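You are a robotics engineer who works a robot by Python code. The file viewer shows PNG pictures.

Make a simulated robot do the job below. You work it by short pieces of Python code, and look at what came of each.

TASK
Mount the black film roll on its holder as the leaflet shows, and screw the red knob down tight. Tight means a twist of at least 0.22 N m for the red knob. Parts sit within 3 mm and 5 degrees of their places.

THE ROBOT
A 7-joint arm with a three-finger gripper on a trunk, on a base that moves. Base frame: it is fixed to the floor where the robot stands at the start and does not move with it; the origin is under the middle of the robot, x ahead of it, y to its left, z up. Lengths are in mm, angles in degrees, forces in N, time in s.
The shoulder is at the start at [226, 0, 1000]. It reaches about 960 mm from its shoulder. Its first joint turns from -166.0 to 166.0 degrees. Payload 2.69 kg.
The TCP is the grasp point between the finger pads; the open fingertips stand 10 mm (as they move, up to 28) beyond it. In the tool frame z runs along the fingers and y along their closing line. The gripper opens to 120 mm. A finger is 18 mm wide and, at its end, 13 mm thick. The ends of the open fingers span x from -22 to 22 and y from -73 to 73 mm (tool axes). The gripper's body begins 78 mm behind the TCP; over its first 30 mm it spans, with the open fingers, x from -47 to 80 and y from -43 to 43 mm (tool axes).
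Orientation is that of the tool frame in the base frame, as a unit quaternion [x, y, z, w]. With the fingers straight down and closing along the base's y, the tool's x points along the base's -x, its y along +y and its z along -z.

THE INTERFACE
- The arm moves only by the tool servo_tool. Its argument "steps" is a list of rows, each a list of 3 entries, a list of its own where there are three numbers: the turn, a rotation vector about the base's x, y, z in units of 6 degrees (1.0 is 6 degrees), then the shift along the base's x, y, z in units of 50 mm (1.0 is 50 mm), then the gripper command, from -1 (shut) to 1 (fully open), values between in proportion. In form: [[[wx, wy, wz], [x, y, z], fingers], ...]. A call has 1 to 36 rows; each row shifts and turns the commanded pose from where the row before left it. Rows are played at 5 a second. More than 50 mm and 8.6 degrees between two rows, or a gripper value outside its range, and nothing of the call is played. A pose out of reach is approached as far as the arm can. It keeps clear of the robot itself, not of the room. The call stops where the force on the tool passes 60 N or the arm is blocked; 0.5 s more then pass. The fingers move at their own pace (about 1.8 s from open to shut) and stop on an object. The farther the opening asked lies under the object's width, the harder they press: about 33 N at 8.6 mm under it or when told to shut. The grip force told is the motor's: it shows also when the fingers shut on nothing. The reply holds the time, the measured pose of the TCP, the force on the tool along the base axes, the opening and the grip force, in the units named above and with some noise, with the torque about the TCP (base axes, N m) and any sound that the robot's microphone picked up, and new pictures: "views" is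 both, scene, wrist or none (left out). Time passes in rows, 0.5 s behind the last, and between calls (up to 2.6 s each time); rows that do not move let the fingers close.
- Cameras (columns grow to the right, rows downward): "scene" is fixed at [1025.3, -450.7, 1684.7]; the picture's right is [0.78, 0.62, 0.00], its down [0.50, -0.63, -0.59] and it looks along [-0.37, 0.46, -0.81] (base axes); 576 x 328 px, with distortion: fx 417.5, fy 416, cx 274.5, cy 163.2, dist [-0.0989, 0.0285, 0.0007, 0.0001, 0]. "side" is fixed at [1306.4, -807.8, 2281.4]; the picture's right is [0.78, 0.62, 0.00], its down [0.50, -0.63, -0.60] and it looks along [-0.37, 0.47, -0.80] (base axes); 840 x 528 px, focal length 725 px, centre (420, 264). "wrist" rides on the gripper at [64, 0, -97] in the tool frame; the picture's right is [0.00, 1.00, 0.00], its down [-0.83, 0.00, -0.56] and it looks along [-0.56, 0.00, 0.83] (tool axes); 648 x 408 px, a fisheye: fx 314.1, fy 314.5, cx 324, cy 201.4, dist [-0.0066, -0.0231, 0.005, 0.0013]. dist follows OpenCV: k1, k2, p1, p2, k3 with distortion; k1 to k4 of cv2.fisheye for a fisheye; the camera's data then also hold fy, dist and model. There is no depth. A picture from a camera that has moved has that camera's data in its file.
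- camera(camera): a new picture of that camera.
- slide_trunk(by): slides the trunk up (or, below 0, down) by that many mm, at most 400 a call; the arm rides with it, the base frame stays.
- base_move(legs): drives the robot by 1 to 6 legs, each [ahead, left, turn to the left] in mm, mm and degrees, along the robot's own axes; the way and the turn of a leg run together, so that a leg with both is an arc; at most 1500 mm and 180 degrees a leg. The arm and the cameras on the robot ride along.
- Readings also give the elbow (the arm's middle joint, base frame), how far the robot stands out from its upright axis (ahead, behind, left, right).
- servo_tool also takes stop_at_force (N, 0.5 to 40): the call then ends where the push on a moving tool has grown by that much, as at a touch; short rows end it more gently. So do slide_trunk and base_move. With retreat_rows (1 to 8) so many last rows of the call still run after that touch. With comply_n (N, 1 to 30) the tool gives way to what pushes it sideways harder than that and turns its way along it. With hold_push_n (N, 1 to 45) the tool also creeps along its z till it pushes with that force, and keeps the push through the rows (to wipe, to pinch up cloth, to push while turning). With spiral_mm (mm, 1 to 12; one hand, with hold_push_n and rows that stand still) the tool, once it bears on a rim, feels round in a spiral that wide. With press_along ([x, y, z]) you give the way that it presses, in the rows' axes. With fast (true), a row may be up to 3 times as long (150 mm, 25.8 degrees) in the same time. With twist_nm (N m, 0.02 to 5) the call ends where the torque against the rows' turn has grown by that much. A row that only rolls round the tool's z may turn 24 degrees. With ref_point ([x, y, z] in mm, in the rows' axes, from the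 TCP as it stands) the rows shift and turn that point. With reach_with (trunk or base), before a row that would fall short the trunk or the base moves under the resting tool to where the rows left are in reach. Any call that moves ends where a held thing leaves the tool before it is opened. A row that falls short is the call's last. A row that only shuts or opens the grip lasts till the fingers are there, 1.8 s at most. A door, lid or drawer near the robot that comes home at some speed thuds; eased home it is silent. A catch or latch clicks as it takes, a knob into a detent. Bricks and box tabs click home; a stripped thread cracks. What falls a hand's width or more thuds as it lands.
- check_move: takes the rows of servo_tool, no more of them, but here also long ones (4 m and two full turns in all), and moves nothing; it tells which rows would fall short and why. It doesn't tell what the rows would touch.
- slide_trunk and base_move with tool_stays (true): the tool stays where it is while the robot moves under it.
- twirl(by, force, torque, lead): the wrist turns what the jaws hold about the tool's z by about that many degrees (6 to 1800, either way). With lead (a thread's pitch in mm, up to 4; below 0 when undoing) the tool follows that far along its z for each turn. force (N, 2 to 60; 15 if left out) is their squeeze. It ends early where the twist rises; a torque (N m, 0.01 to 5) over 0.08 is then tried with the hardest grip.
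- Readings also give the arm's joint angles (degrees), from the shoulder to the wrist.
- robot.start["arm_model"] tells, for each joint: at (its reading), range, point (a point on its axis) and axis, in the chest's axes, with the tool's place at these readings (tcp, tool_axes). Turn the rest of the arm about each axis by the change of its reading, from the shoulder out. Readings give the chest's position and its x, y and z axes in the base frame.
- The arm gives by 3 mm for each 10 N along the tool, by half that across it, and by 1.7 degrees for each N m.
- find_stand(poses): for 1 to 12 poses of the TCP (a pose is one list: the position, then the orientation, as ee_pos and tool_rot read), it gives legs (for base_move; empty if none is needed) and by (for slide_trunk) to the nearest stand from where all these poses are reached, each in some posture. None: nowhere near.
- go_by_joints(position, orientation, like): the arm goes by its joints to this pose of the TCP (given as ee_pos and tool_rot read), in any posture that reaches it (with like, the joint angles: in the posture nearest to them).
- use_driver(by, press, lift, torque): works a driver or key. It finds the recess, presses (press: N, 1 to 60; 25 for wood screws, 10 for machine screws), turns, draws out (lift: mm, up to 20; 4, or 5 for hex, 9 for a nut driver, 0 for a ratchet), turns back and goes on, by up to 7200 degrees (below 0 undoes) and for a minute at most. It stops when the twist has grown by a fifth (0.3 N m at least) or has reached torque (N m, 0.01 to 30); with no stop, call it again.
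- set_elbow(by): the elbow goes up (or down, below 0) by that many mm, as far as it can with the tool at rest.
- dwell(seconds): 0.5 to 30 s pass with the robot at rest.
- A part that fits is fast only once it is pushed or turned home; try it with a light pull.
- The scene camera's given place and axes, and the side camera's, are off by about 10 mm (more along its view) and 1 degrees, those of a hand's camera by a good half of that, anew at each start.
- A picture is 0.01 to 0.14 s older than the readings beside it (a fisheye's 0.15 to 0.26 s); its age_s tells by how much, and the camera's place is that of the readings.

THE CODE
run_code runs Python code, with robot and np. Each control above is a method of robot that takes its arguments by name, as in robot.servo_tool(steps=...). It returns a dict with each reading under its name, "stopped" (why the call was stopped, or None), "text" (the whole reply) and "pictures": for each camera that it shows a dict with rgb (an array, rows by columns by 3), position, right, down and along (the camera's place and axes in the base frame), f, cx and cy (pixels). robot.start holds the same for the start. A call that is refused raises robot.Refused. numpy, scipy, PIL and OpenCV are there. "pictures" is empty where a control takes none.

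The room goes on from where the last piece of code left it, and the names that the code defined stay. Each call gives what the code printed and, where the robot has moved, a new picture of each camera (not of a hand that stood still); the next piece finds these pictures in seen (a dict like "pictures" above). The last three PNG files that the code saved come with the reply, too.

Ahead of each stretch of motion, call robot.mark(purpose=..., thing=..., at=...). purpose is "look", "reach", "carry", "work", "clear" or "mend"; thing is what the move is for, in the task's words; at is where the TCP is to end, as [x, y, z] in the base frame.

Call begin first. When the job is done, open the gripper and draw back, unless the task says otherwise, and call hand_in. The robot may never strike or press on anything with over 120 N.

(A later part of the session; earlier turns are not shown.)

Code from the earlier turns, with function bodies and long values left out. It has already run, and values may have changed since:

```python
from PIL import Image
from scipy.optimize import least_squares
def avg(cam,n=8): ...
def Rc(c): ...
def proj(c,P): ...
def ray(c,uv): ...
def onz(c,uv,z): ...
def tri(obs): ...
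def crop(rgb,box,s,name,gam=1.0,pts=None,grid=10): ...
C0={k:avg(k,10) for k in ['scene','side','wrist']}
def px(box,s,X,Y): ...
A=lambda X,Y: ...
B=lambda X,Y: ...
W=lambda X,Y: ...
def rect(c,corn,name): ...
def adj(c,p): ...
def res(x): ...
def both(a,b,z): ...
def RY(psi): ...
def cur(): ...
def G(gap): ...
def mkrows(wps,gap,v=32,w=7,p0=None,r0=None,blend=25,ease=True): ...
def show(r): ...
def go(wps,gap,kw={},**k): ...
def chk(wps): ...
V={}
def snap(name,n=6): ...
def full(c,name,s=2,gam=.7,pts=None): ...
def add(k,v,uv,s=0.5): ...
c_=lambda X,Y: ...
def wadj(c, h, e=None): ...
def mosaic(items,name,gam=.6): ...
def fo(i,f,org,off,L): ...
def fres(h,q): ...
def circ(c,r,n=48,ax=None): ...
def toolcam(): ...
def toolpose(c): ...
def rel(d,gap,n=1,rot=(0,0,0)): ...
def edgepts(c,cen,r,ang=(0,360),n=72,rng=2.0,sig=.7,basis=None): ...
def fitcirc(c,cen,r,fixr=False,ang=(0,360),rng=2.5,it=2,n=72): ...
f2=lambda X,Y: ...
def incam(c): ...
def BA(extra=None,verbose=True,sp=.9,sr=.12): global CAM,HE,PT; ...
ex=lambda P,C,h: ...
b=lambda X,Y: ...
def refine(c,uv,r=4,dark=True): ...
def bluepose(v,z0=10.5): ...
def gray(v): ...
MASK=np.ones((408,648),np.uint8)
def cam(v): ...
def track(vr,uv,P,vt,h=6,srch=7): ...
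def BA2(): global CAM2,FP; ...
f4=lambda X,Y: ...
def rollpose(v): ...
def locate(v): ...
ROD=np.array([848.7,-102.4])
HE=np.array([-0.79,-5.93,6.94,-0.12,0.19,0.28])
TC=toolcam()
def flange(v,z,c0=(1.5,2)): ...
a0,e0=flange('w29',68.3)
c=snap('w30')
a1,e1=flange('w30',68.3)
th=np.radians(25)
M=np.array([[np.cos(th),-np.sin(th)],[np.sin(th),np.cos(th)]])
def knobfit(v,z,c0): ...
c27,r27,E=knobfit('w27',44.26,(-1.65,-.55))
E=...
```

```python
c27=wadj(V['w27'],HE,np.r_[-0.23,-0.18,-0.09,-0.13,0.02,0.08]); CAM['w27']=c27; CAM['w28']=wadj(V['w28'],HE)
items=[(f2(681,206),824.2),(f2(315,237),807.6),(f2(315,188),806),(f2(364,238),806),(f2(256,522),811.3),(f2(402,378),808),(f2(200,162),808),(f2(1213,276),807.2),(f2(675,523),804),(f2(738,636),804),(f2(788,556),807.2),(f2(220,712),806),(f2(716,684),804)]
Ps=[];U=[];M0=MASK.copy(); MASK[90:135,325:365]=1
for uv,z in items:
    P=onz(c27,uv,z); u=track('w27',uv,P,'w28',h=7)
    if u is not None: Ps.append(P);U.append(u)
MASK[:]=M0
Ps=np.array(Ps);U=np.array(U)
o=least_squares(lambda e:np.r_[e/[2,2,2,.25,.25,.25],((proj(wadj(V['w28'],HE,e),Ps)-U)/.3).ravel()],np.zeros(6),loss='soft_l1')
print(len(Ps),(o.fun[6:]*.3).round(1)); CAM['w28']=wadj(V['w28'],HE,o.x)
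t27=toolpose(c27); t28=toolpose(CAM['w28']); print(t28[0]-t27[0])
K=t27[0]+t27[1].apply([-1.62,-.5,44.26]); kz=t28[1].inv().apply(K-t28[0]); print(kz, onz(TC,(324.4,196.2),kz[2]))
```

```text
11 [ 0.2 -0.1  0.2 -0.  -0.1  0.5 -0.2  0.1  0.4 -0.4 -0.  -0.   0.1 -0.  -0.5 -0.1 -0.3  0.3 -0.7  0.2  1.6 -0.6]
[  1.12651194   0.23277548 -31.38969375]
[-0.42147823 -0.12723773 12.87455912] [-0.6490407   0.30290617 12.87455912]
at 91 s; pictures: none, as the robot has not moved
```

```python
robot.mark(purpose='carry',thing='red knob',at=[848,-100,1020])
show(robot.servo_tool(steps=rel((.18,2.16,-1.5),31,2)+rel((0,0,-12),31,12),stop_at_force=4,comply_n=None) if False else robot.servo_tool(steps=rel((.18,2.16,-1.5),31,2)+rel((0,0,-12),31,12),stop_at_force=4))
c=snap('w31'); 
for z in (60,62,64): print(flange('w31',z,(0,0)))
print(knobfit('w31',12.9,(-.6,.3))[:2])
crop(c['rgb'],(262,70,392,245),6,'a.png',.7)
```

```text
t 93.7 pos [847.8, -98.3, 1013.4] rpy [ -0.15   0.31 -51.95] F [0.4, 0.5, -0.5] M [0.03, 0.01, 0.0] gap 38.6 grip 25.6 stopped None
   j [-18.5, 119.5, 101.4, 52.0, 59.9, 99.8, -161.2] elbow [536.5, 69.2, 1168.3]
   > joints allow a turn about the tool's z of: [330.0, -10.0]
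(array([-2.2757912 ,  0.34957668, 60.        ]), np.float64(0.1284120401125115))
(array([-2.77582168,  0.30984533, 62.        ]), np.float64(0.14446244708254063))
(array([-3.20687408,  0.25753249, 64.        ]), np.float64(0.16349683674266835))
(array([-0.90555556,  0.16025439, 12.9       ]), np.float64(19.180949670422226))
at 94 s; pictures: scene, wrist, side, a.png
```

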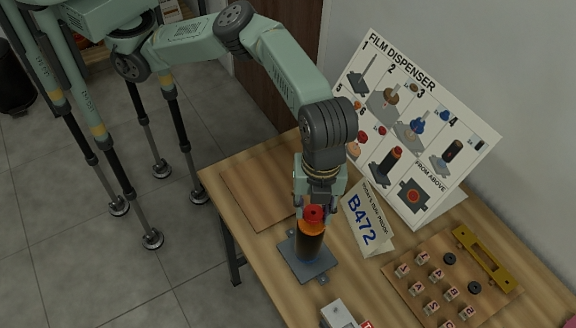

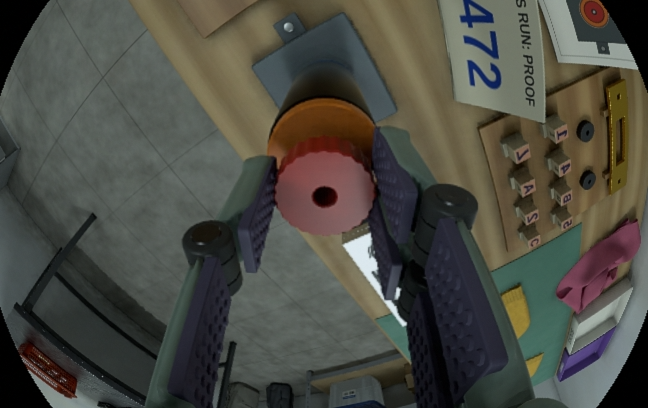

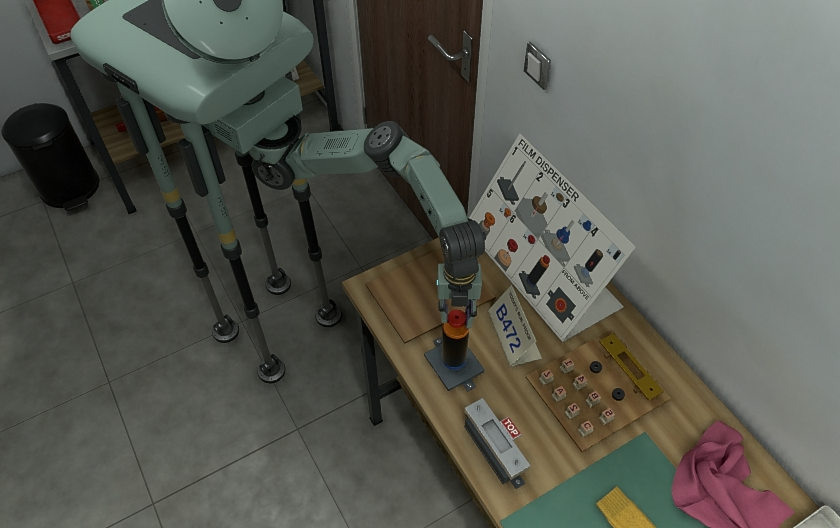

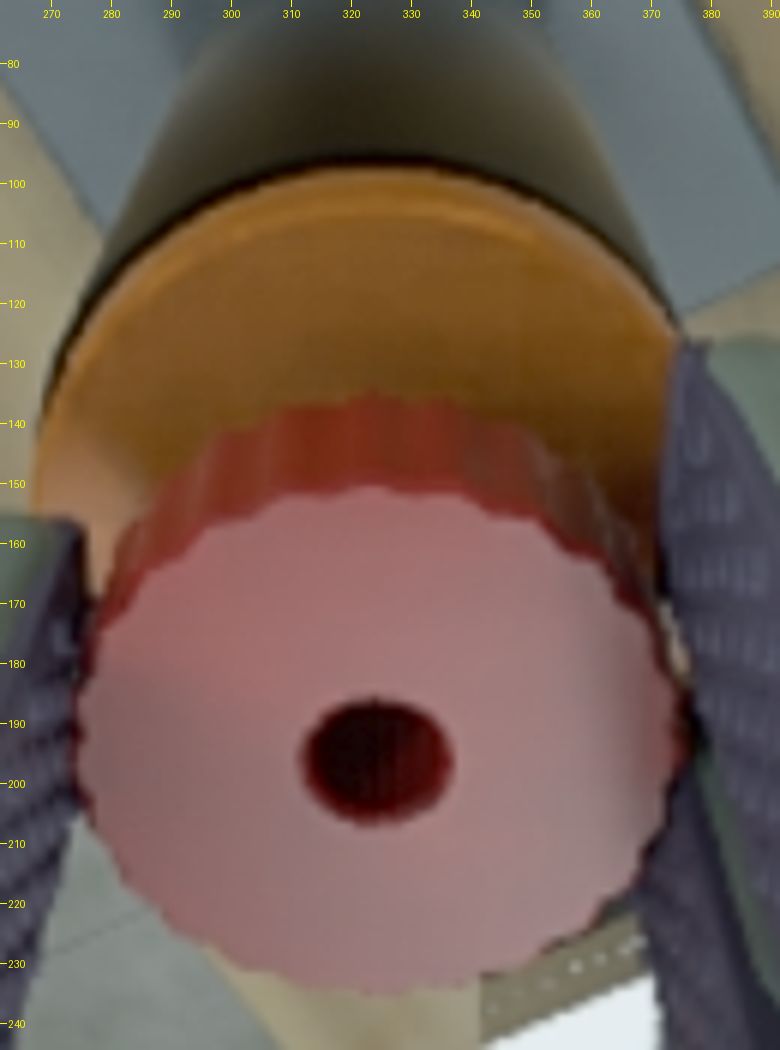

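```python
print(flange('w31',54.8,(-1,.3)))
show(robot.servo_tool(steps=rel((0,0,-10),31,10),stop_at_force=4))
c=snap('w32')
def flange2(v,z0):
    c=incam(V[v]); cen=np.array([-.8,.3,z0])
    for it in range(3):
        E,w=edgepts(c,cen,27.8,(-58,58),90,4 if it==0 else 2)
        o=least_squares(lambda x:np.linalg.norm(np.array([onz(c,e,x[2]) for e in E])[:,:2]-x[:2],axis=1)-27.8,cen,loss='cauchy',f_scale=.2); cen=o.x
    return cen.round(2)
for v,z in (('w30',68.3),('w31',54.8),('w32',52)): print(v,flange2(v,z))
print(knobfit('w32',12.9,(-.6,.3))[:2])
crop(c['rgb'],(262,70,392,245),6,'a.png',.7)
```

```text
(array([-1.01741429,  0.28853915, 54.8       ]), np.float64(0.0027430214139805287))
t 95.7 pos [848.6, -99.1, 1008.5] rpy [ -0.15   0.31 -51.95] F [0.0, 1.0, -0.7] M [-0.04, -0.01, 0.01] gap 38.6 grip 25.9 stopped stopped in row 7: the force on the tool changed by as much as was asked; the commanded pose now lies on the row's line, as far along as the tool got
   j [-18.7, 119.2, 101.5, 52.5, 60.0, 99.4, -161.4] elbow [537.1, 67.7, 1169.3]
   > joints allow a turn about the tool's z of: [330.0, -10.0]
   > stopped in row 7: the force on the tool changed by as much as was asked; the commanded pose now lies on the row's line, as far along as the tool got
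w30 [ 1.17  1.7  65.68]
w31 [-0.78  0.3  53.83]
w32 [-0.41 -0.21 48.12]
(array([-0.84074567,  0.18509151, 12.9       ]), np.float64(19.187259327920845))
at 96 s; pictures: scene, wrist, side, a.png
```

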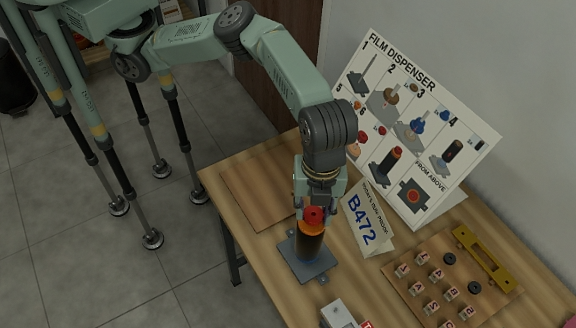

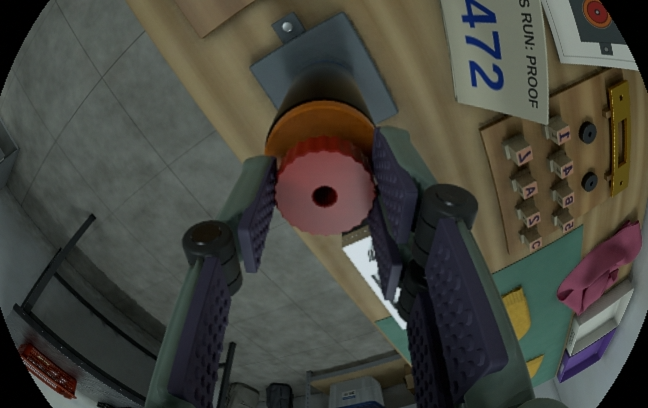

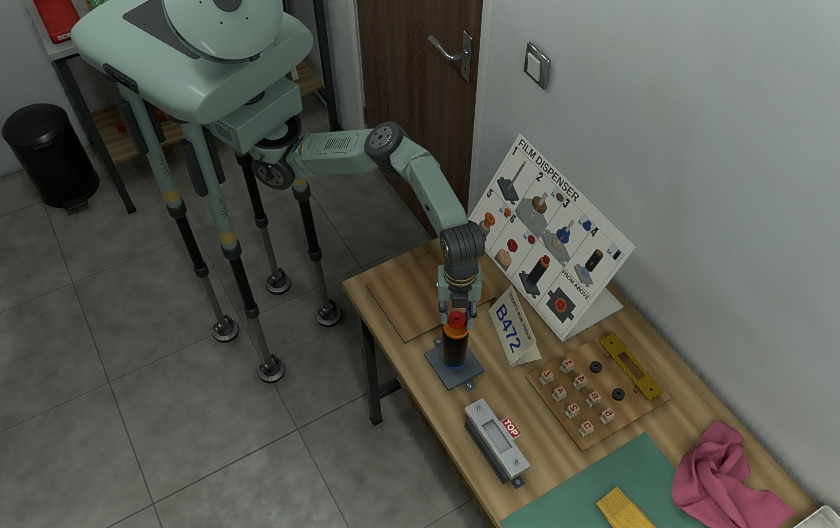

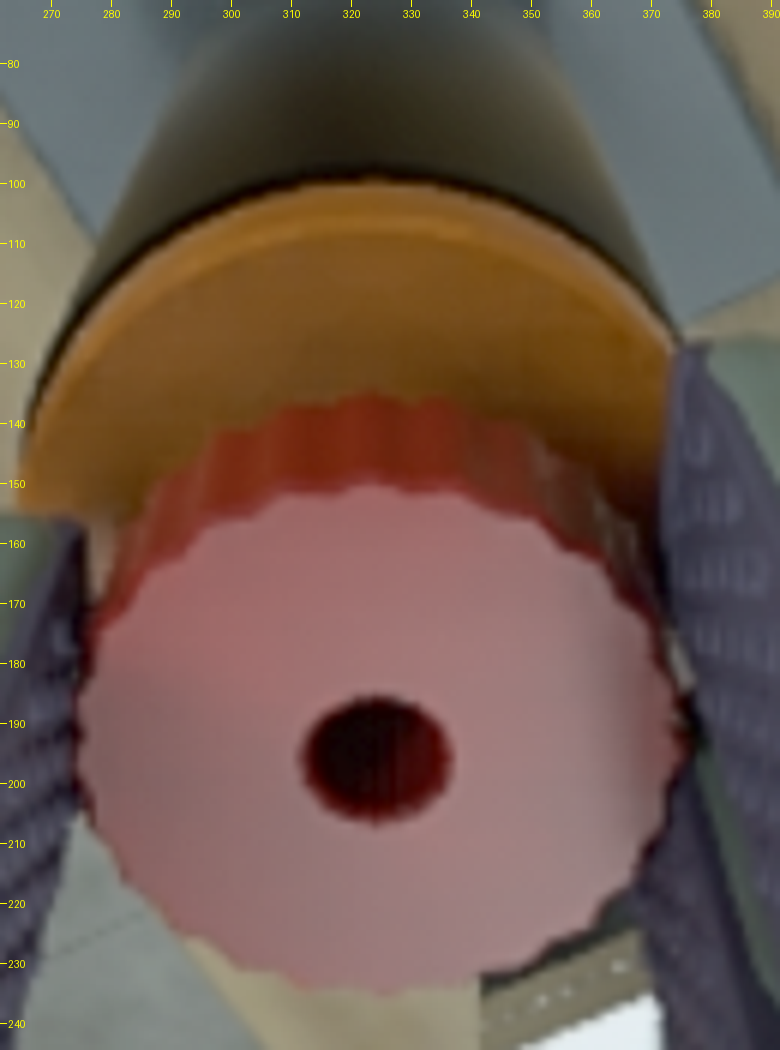

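```python
robot.mark(purpose='work',thing='red knob',at=[848,-102,1007])
p,r=cur(); ref=r.apply([-2.1,.35,0]).tolist(); print(ref)
try:
    res=robot.servo_tool(steps=rel((0,0,0),31,24,rot=(0,0,-324)),ref_point=ref,hold_push_n=3,twist_nm=0.12)
except robot.Refused as e:
    print('refused',e); res=robot.servo_tool(steps=rel((0,0,0),31,36,rot=(0,0,-306)),ref_point=ref,hold_push_n=3,twist_nm=0.12)
show(res)
c=snap('w33'); print(flange2('w33',48),knobfit('w33',12.9,(-.6,.3))[:2])
crop(c['rgb'],(262,70,392,245),6,'a.png',.7)
```

```text
[1.5698794265109688, -1.4379946482889925, -0.01224653868691091]
t 100.9 pos [848.9, -100.4, 1007.8] rpy [ -0.1   -0.13 -16.1 ] F [2.1, 2.1, 3.2] M [-0.02, 0.0, -0.02] gap 38.6 grip 25.5 stopped None
   j [-19.3, 108.7, 80.0, 53.4, 80.3, 108.7, 158.7] elbow [559.0, 80.0, 1120.9]
   > joints allow a turn about the tool's z of: [10.0, -330.0]
[ 0.19 -0.22 46.43] (array([-0.82664709,  0.27070926, 12.9       ]), np.float64(19.115228475976853))
at 101 s; pictures: scene, wrist, side, a.png
```

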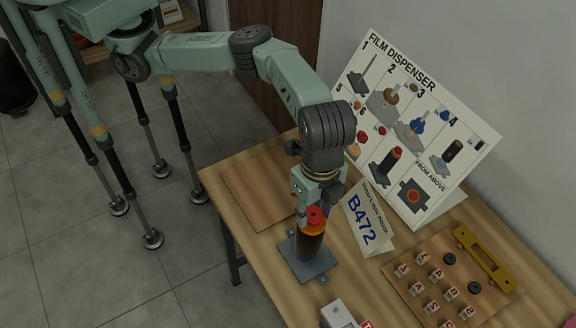

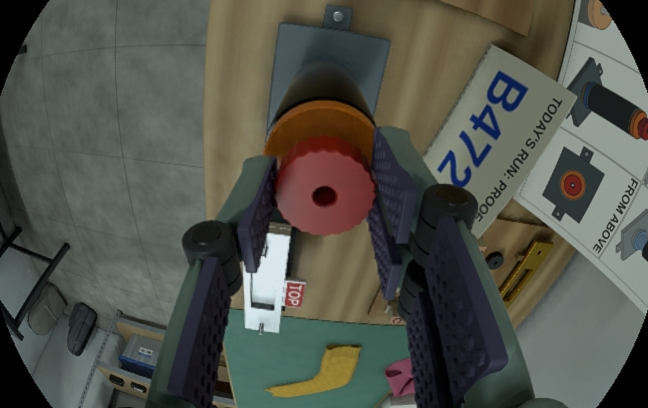

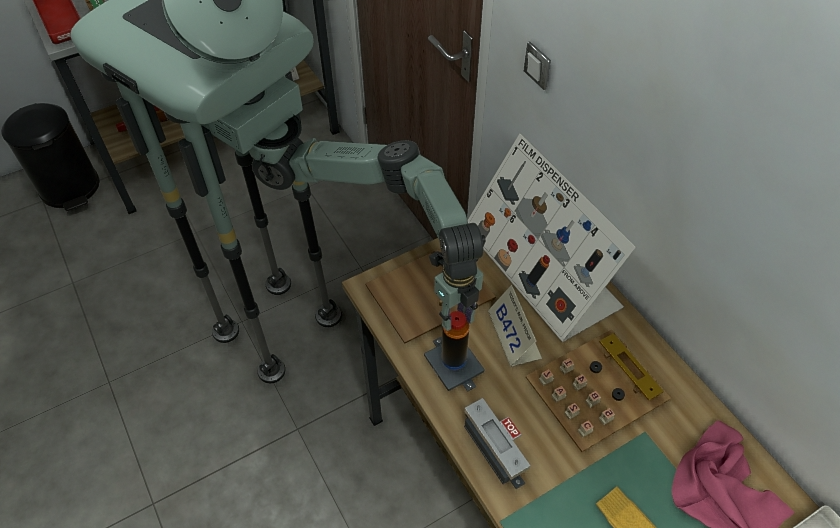

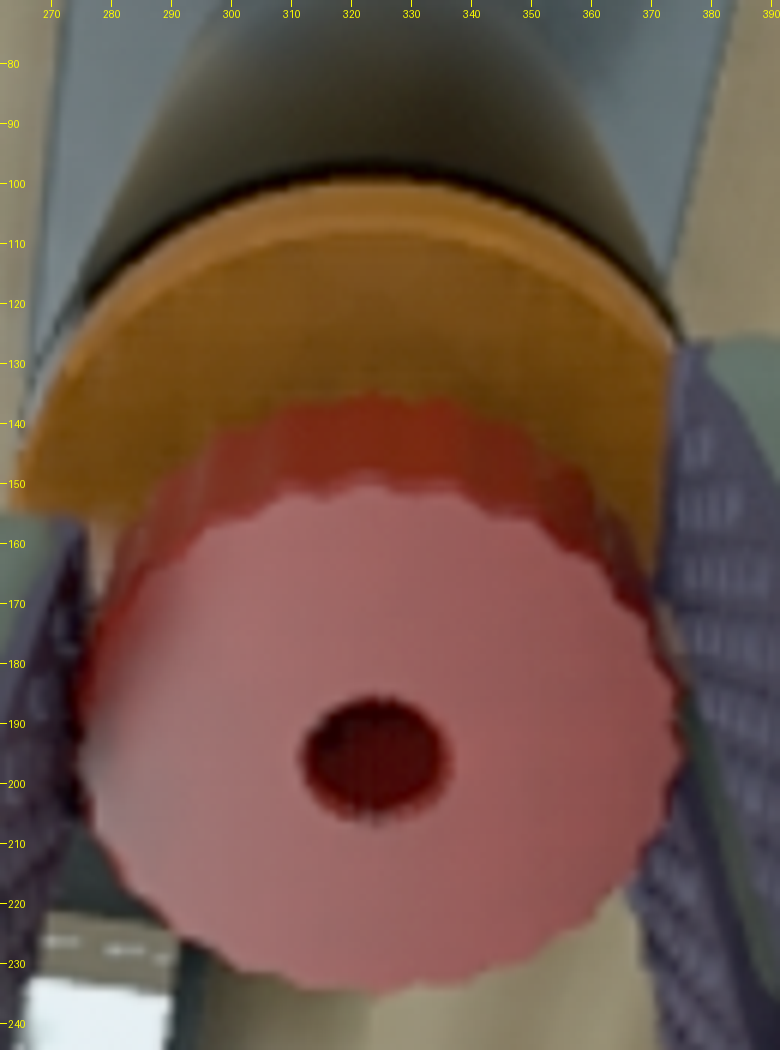

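```python
robot.mark(purpose='work',thing='red knob',at=[851,-100,1005])
rows=rel((0,0,.6),48,2)+rel((2.4,.05,0),48,1,rot=(0,0,8))+rel((0,0,0),48,9,rot=(0,0,207))
show(robot.servo_tool(steps=rows))
c=snap('w34'); print(flange2('w34',47),knobfit('w34',12.9,(1.5,0))[:2])
crop(c['rgb'],(242,70,412,245),5,'a.png',.7)
```

```text
t 104.0 pos [850.7, -99.1, 1008.0] rpy [   0.09   -0.13 -160.3 ] F [0.3, -0.3, 0.2] M [-0.04, -0.02, 0.02] gap 47.5 grip 0.0 stopped None
   j [-19.0, 114.1, 91.3, 51.9, 69.7, 103.7, -54.8] elbow [549.8, 74.0, 1146.5]
   > joints allow a turn about the tool's z of: [220.0, -120.0]
[ 1.06 -0.06 47.16] (array([ 0.73384856, -0.46241897, 12.9       ]), np.float64(19.274030995606935))
at 104 s; pictures: scene, wrist, side, a.png
```

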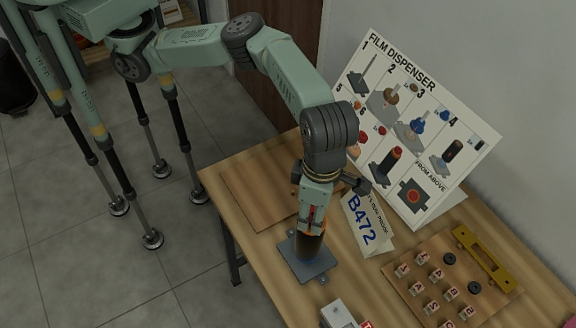

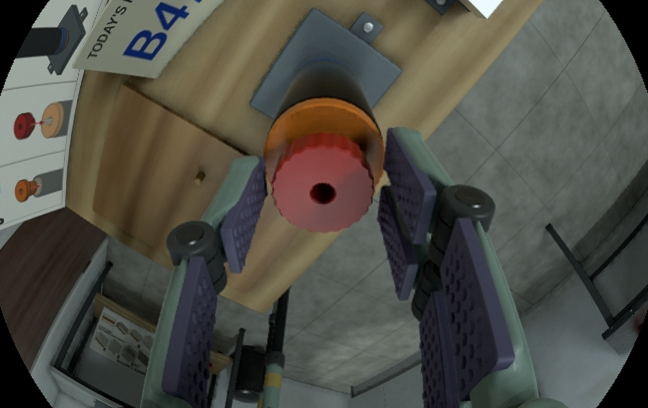

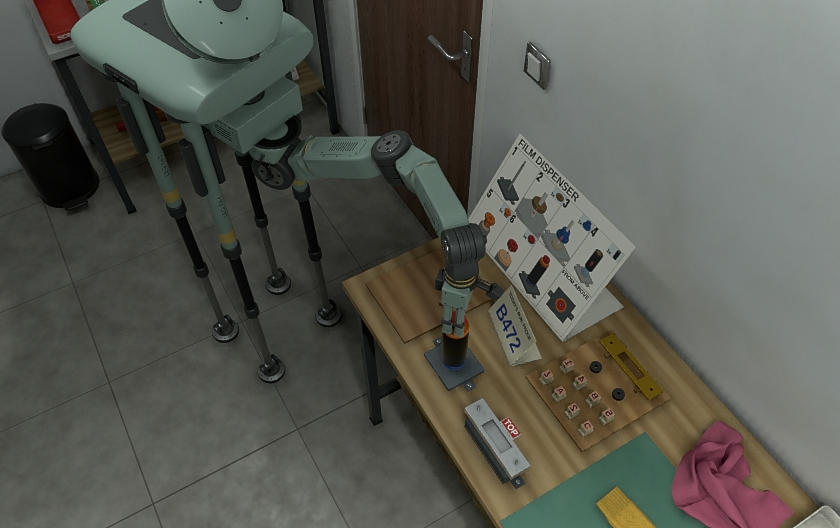

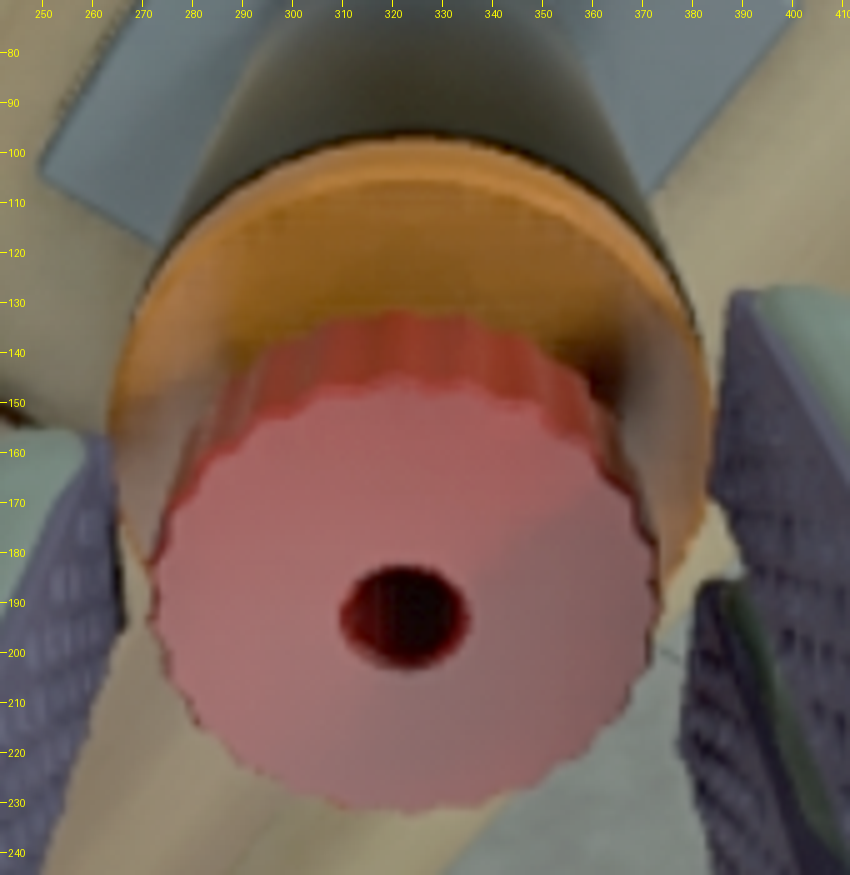

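```python
res=show(robot.twirl(by=1500,force=15,torque=0.3,lead=1.25))
print({k:v for k,v in res.items() if k not in ('text','pictures')})
c=snap('w35'); print(flange2('w35',46),knobfit('w35',12.9,(1.2,0))[:2])
crop(c['rgb'],(242,70,412,245),5,'a.png',.7)
```

```text
t 163.5 pos [850.5, -100.9, 1002.0] rpy [ 0.69 -0.22 -0.92] F [-0.1, 0.4, -0.7] M [0.02, 0.02, 0.0] gap 58.1 grip 0.1 stopped None
   j [-18.8, 108.7, 81.0, 53.4, 80.5, 108.2, 143.6] elbow [558.0, 76.2, 1119.1]
   > mean force: [-0.17, -0.15, -0.06]
   > fingers rolled: 1100.0
   > strokes: 7
{'stopped': None, 'clock': 163.5, 'ee_pos': [850.5, -100.9, 1002.0], 'tool_rot': [0.008, 1.0, 0.006, 0.002], 'wrist_force': [-0.1, 0.4, -0.7], 'mean force': [-0.17, -0.15, -0.06], 'moment': [0.02, 0.02, 0.0], 'finger_gap': 58.1, 'grip_force': 0.1, 'joint angles': [-18.8, 108.7, 81.0, 53.4, 80.5, 108.2, 143.6], 'elbow': [558.0, 76.2, 1119.1], 'trunk travel left (down, up)': [-577.0, 36.0], 'robot x, y, heading': [-3.9, -1.4, -0.3], 'stands out': [900.0, 306.0, 306.0, 306.0], 'chest position': [126.0, 0.3, 999.3], 'chest axes': [[1.0, 0.0, 0.0], [0.0, 1.0, 0.0], [0.0, 0.0, 1.0]], 'fingers rolled': 1100.0, 'strokes': 7}
[ 1.62  0.05 44.89] (array([ 0.73618239,  0.52353504, 12.9       ]), np.float64(19.235863828401342))
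at 164 s; pictures: scene, wrist, side, a.png
```

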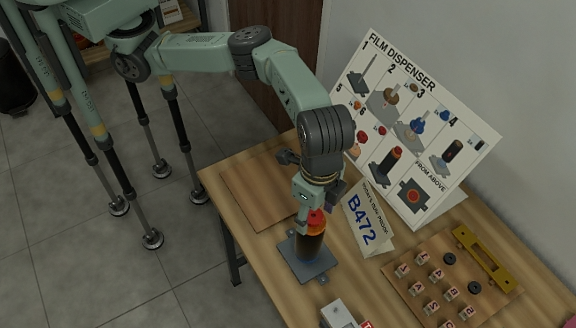

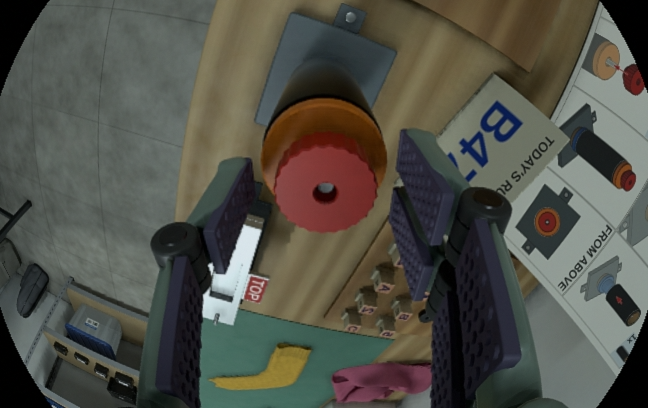

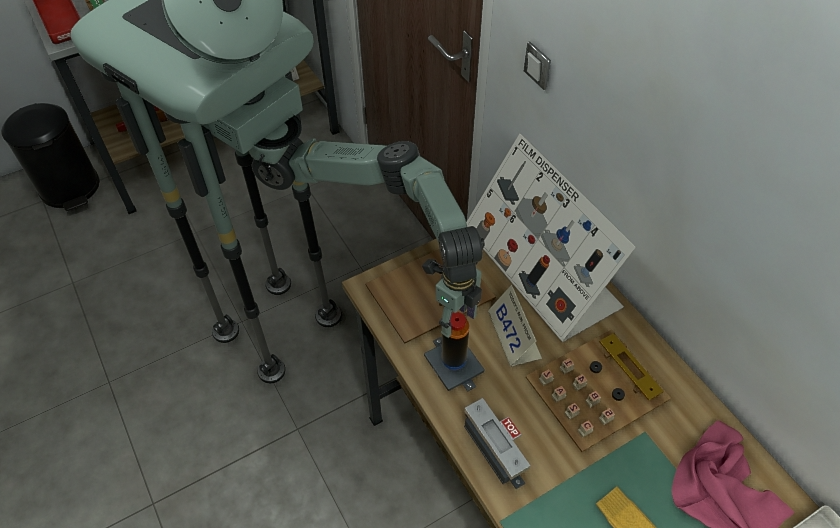

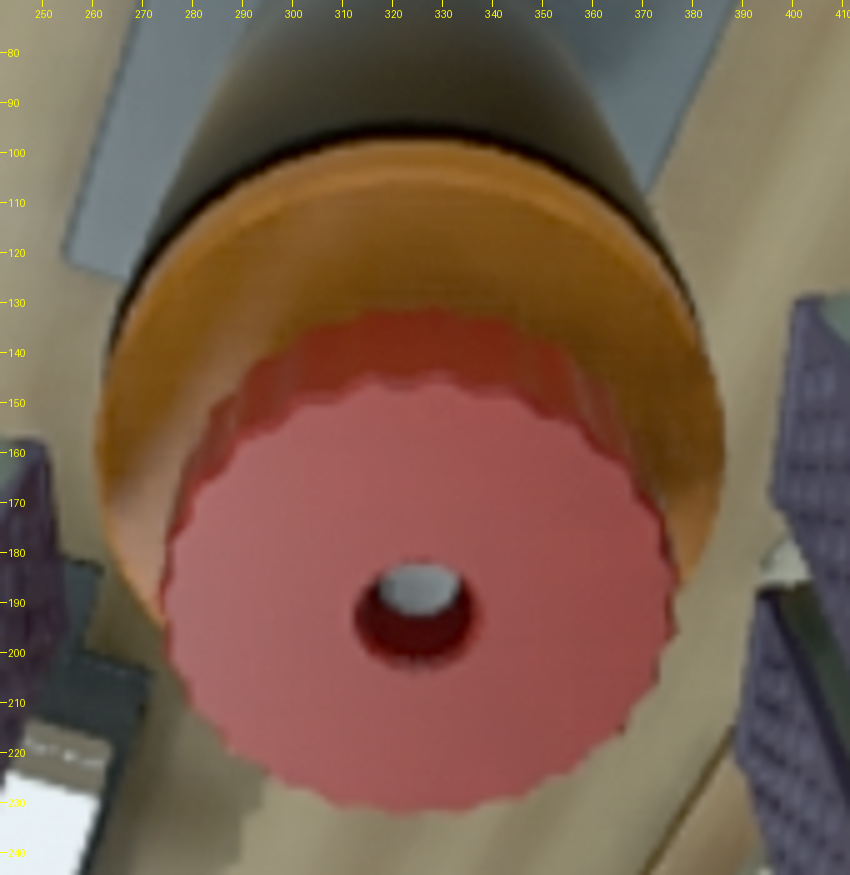

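```python
print(res['text'])
ci=incam(V['w35'])
# far edge of the tip's flat and the hole's centre
for zk in (12,13): 
    k=onz(TC,(325.0,192.6),zk); 
    d=ray(TC,(325.2,192.3)); t=(k[0]-2.9-TC['position'][0])/d[0]; print(k.round(2),'tip z',(TC['position']+t*d)[2].round(2))
S2={k:avg(k,6) for k in ('scene','side')}
mosaic([(S2['scene']['rgb'],(280,185,350,275),10),(S2['side']['rgb'],(425,290,495,380),10)],'b.png',.6)
```

```text
clock: 163.5
ee_pos: [850.5, -100.9, 1002.0]
tool_rot: [0.008, 1.0, 0.006, 0.002]
wrist_force: [-0.1, 0.4, -0.7]
mean force: [-0.17, -0.15, -0.06]
moment: [0.02, 0.02, 0.0]
finger_gap: 58.1
grip_force: 0.1
joint angles: [-18.8, 108.7, 81.0, 53.4, 80.5, 108.2, 143.6]
elbow: [558.0, 76.2, 1119.1]
trunk travel left (down, up): [-577.0, 36.0]
robot x, y, heading: [-3.9, -1.4, -0.3]
stands out: [900.0, 306.0, 306.0, 306.0]
chest position: [126.0, 0.3, 999.3]
chest axes: [[1.0, 0.0, 0.0], [0.0, 1.0, 0.0], [0.0, 0.0, 1.0]]
fingers rolled: 1100.0
strokes: 7
[ 1.53  0.51 12.  ] tip z 16.85
[ 0.9   0.52 13.  ] tip z 17.85
at 164 s; pictures: b.png
```

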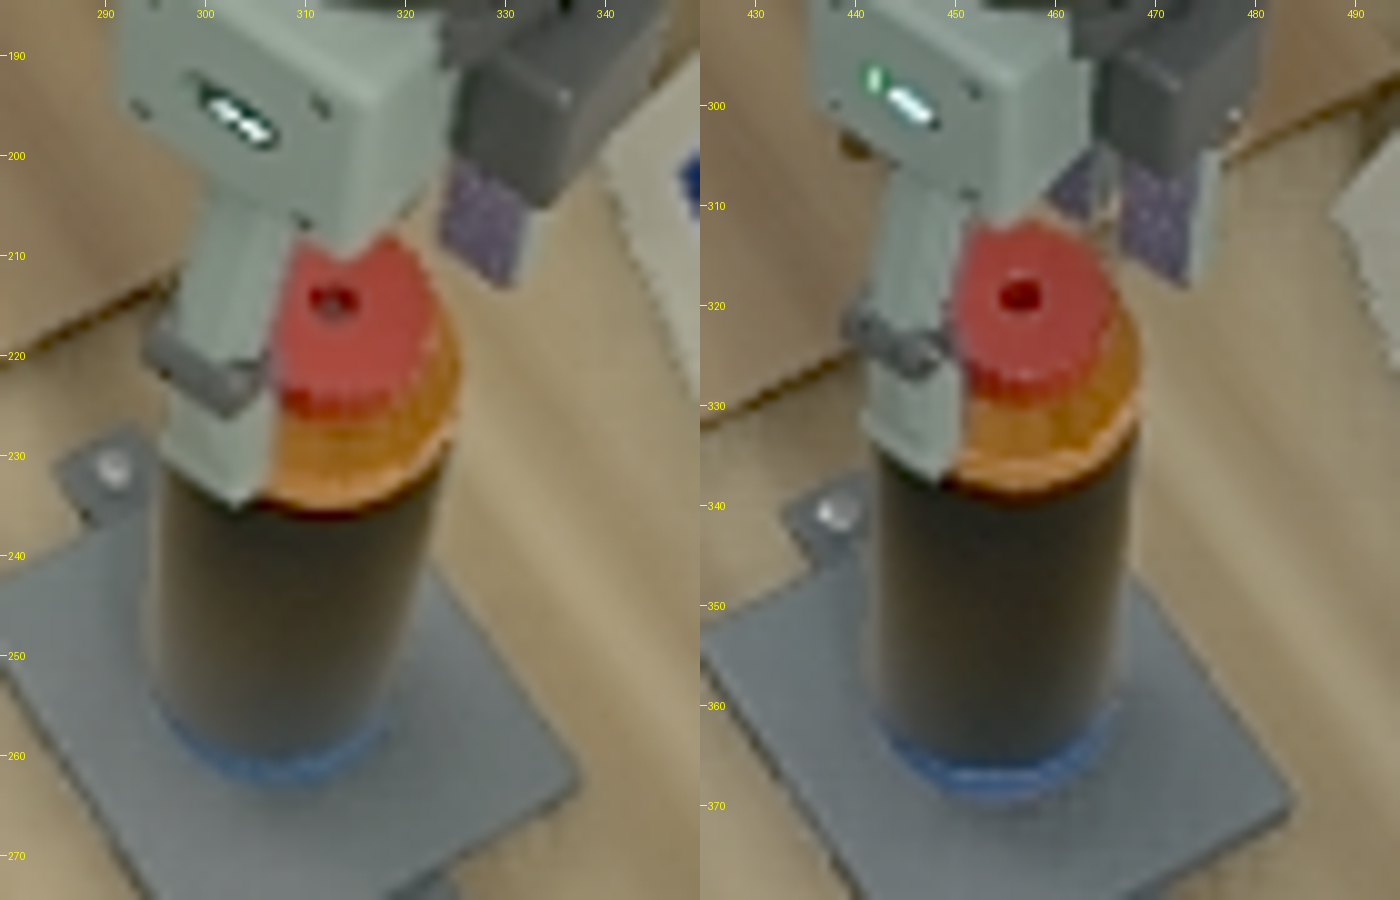

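```python
robot.mark(purpose='work',thing='red knob',at=[850,-101,1001])
res=show(robot.twirl(by=720,force=15,torque=0.3,lead=1.25))
c=snap('w36'); print(flange2('w36',45),knobfit('w36',12.9,(1.2,0))[:2])
crop(c['rgb'],(242,70,412,245),5,'a.png',.7)
```

```text
t 183.1 pos [851.5, -100.4, 1002.1] rpy [ -0.41  -0.24 147.73] F [-0.3, -0.6, -0.4] M [0.0, 0.03, -0.02] gap 57.6 grip 0.0 stopped the twist at the wrist rose to the torque asked for
   j [-19.0, 112.1, 87.9, 52.6, 73.6, 105.0, -3.8] elbow [552.1, 74.1, 1136.3]
   > mean force: [0.2, 0.3, -0.03]
   > fingers rolled: 22.0
   > strokes: 2
   > stopped: the twist at the wrist rose to the torque asked for
[ 1.45  1.22 41.76] (array([ 0.37704555,  0.5112757 , 12.9       ]), np.float64(19.697885027162467))
at 183 s; pictures: scene, wrist, side, a.png
```

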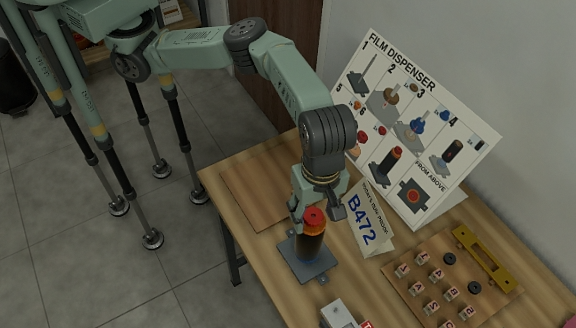

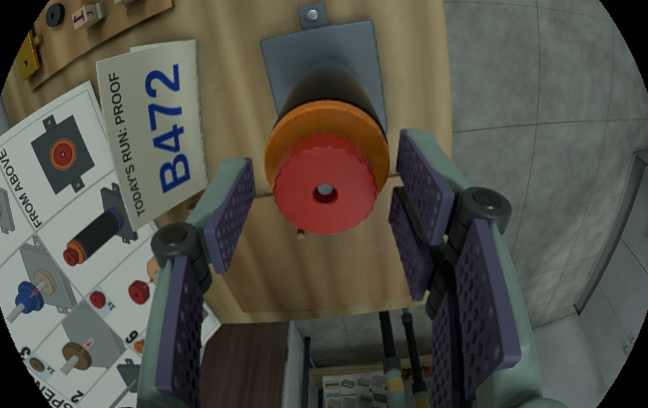

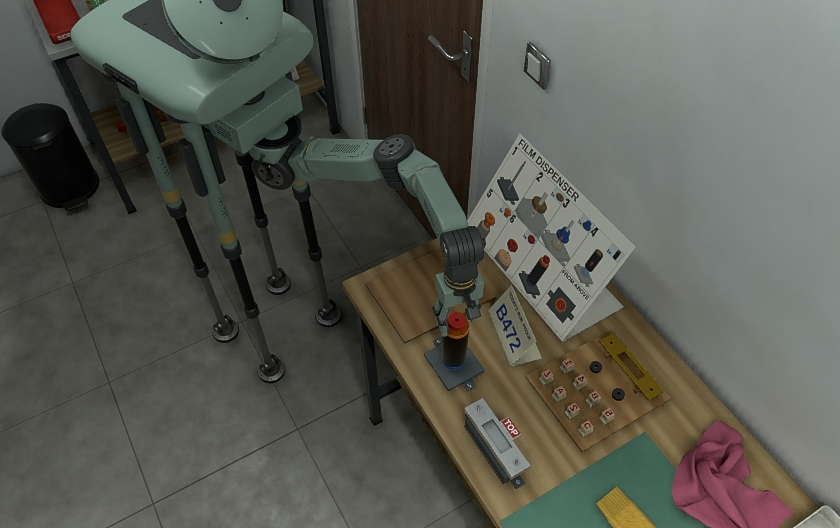

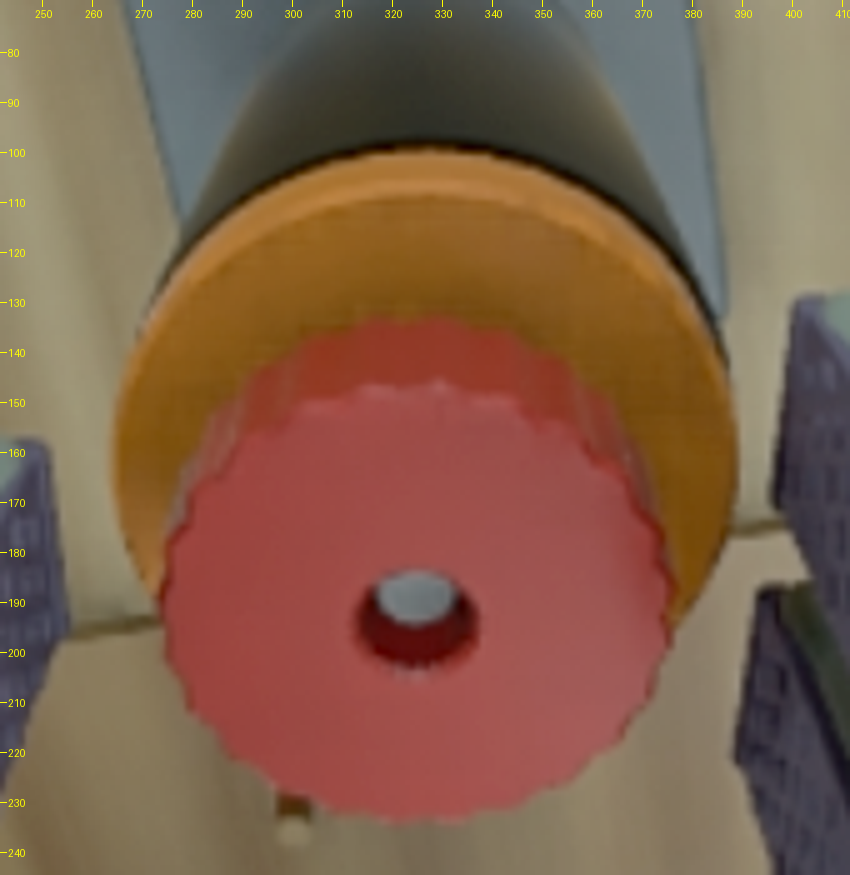

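```python
robot.mark(purpose='clear',thing='red knob',at=[730,-130,1075])
p,r=cur()
go([(p+[0,0,52],r),((730,-130,1075),r)],lambda s:58+62*min(1,s*1.2),v=26,blend=18)
S3={k:avg(k,10) for k in ('scene','side')}
mosaic([(S3['scene']['rgb'],(270,185,350,295),9),(S3['side']['rgb'],(415,290,495,400),9)],'a.png',.6)
d=np.abs(S3['side']['rgb'].astype(int)-C0['side']['rgb']).max(2); Image.fromarray(np.clip(d*4,0,255).astype(np.uint8)).save('b.png')
sc,sd=CAM['scene'],CAM['side']
for nm,c in (('scene',sc),('side',sd)): print(nm,proj(c,[(848.5,-102,z) for z in (989,991,993)]).round(1))
print(refine(S3['side'],(456.5,319),3.5))
```

```text
t 185.4 pos [730.6, -128.4, 1076.0] rpy [ -0.46  -0.49 147.84] F [-0.8, 0.1, 0.8] M [0.01, 0.03, -0.03] gap 119.5 grip 0.1 stopped None
   j [-30.4, 120.1, 77.1, 77.1, 62.3, 107.9, -22.1] elbow [507.9, 125.7, 1185.7]
   > joints allow a turn about the tool's z of: [190.0, -150.0]
scene [[312.5 215. ]
 [312.6 214.5]
 [312.7 214. ]]
side [[456.5 319.4]
 [456.5 318.9]
 [456.6 318.4]]
[456.64734158 319.08786129]
at 185 s; pictures: scene, wrist, side, a.png, b.png
```

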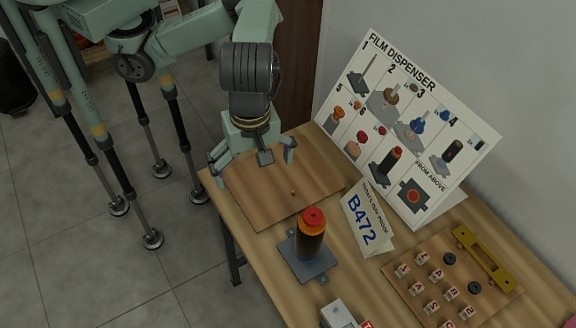

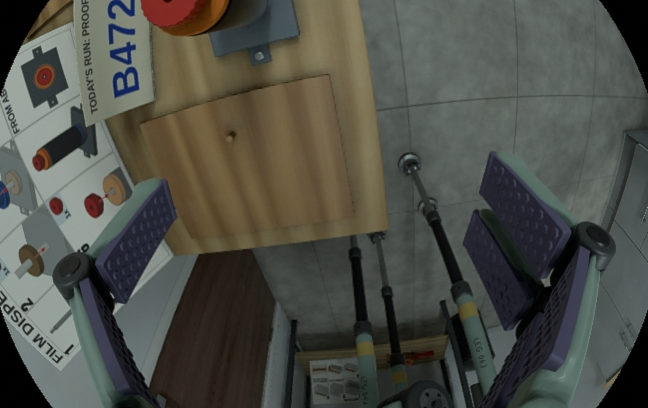

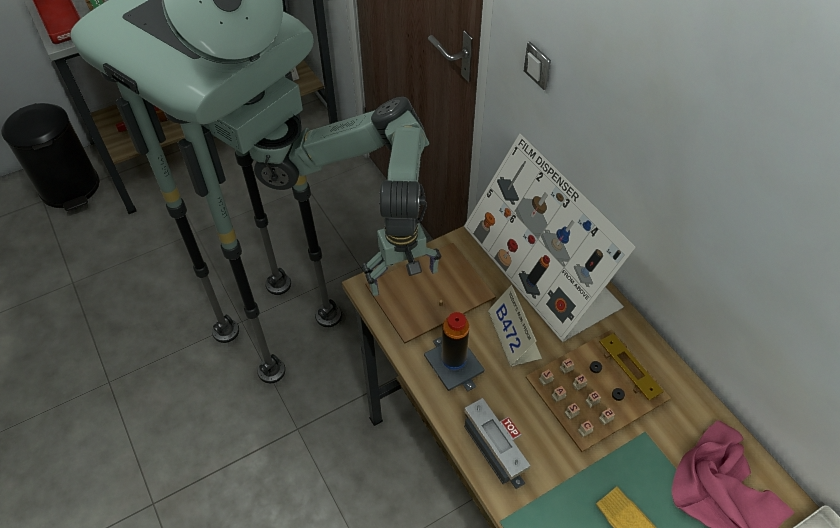

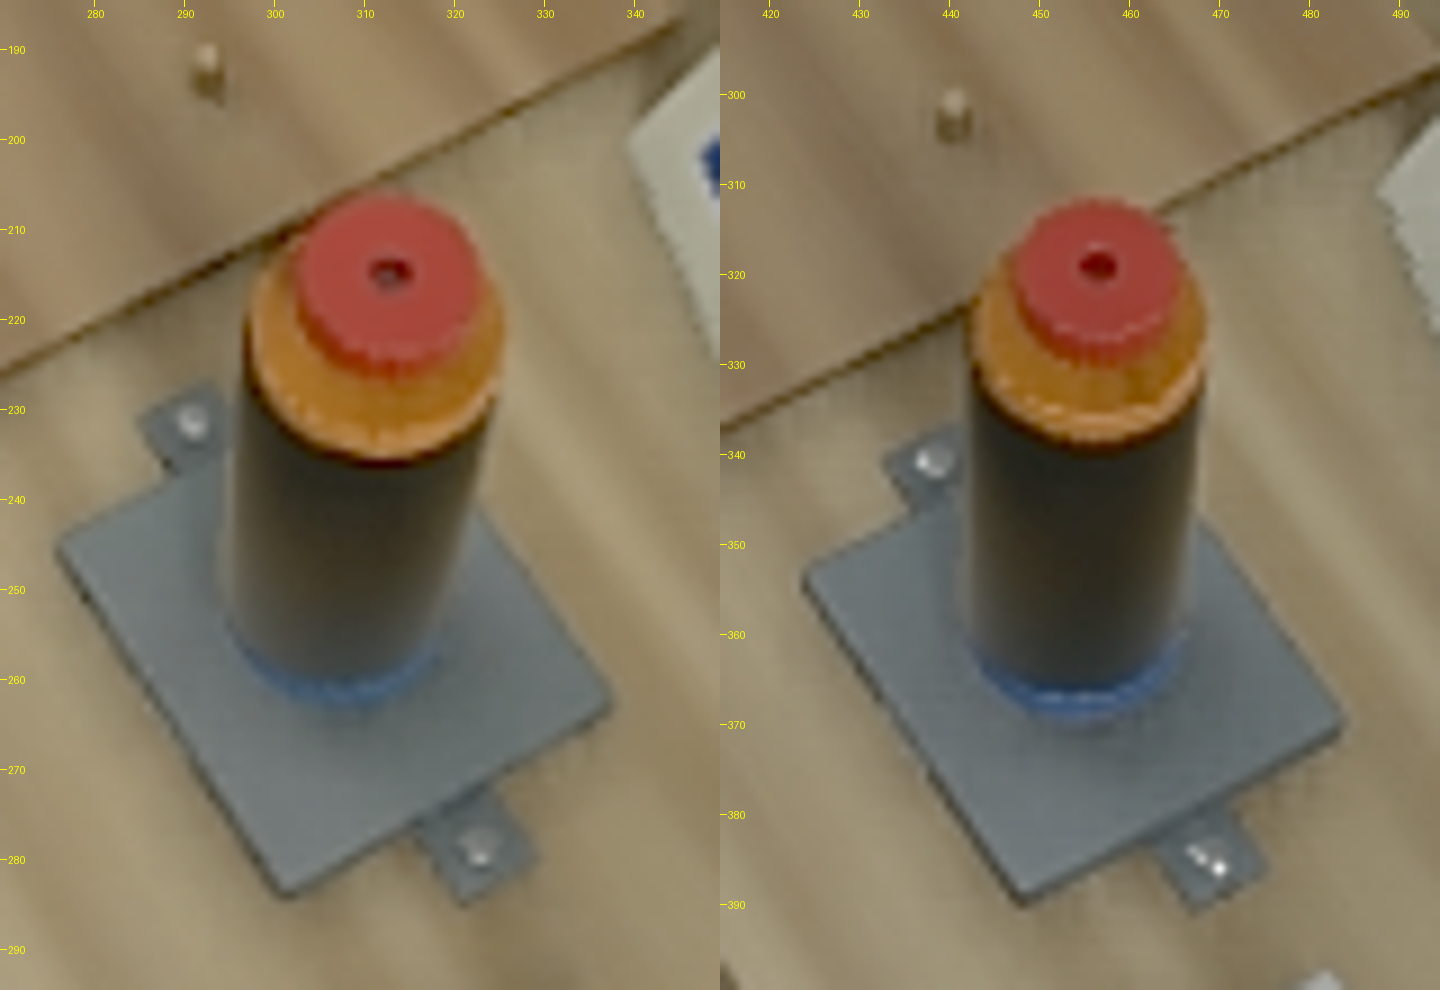

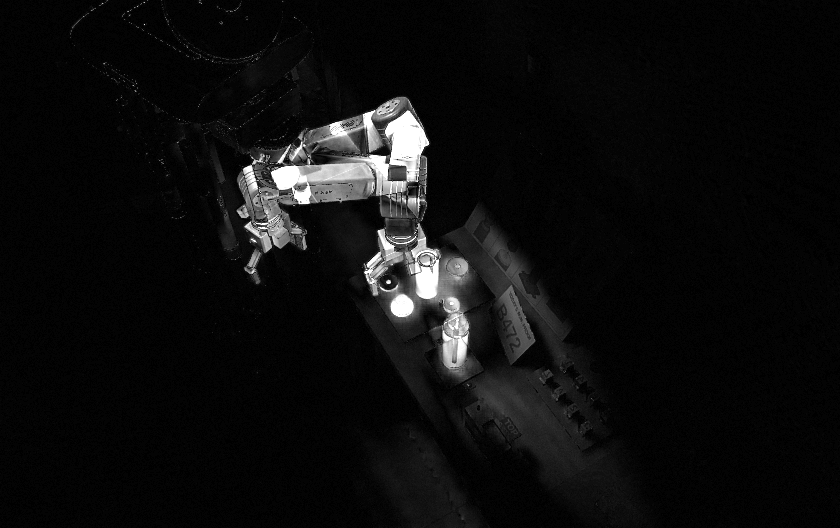

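Request:
hand_in()

```text
Handed in.
```

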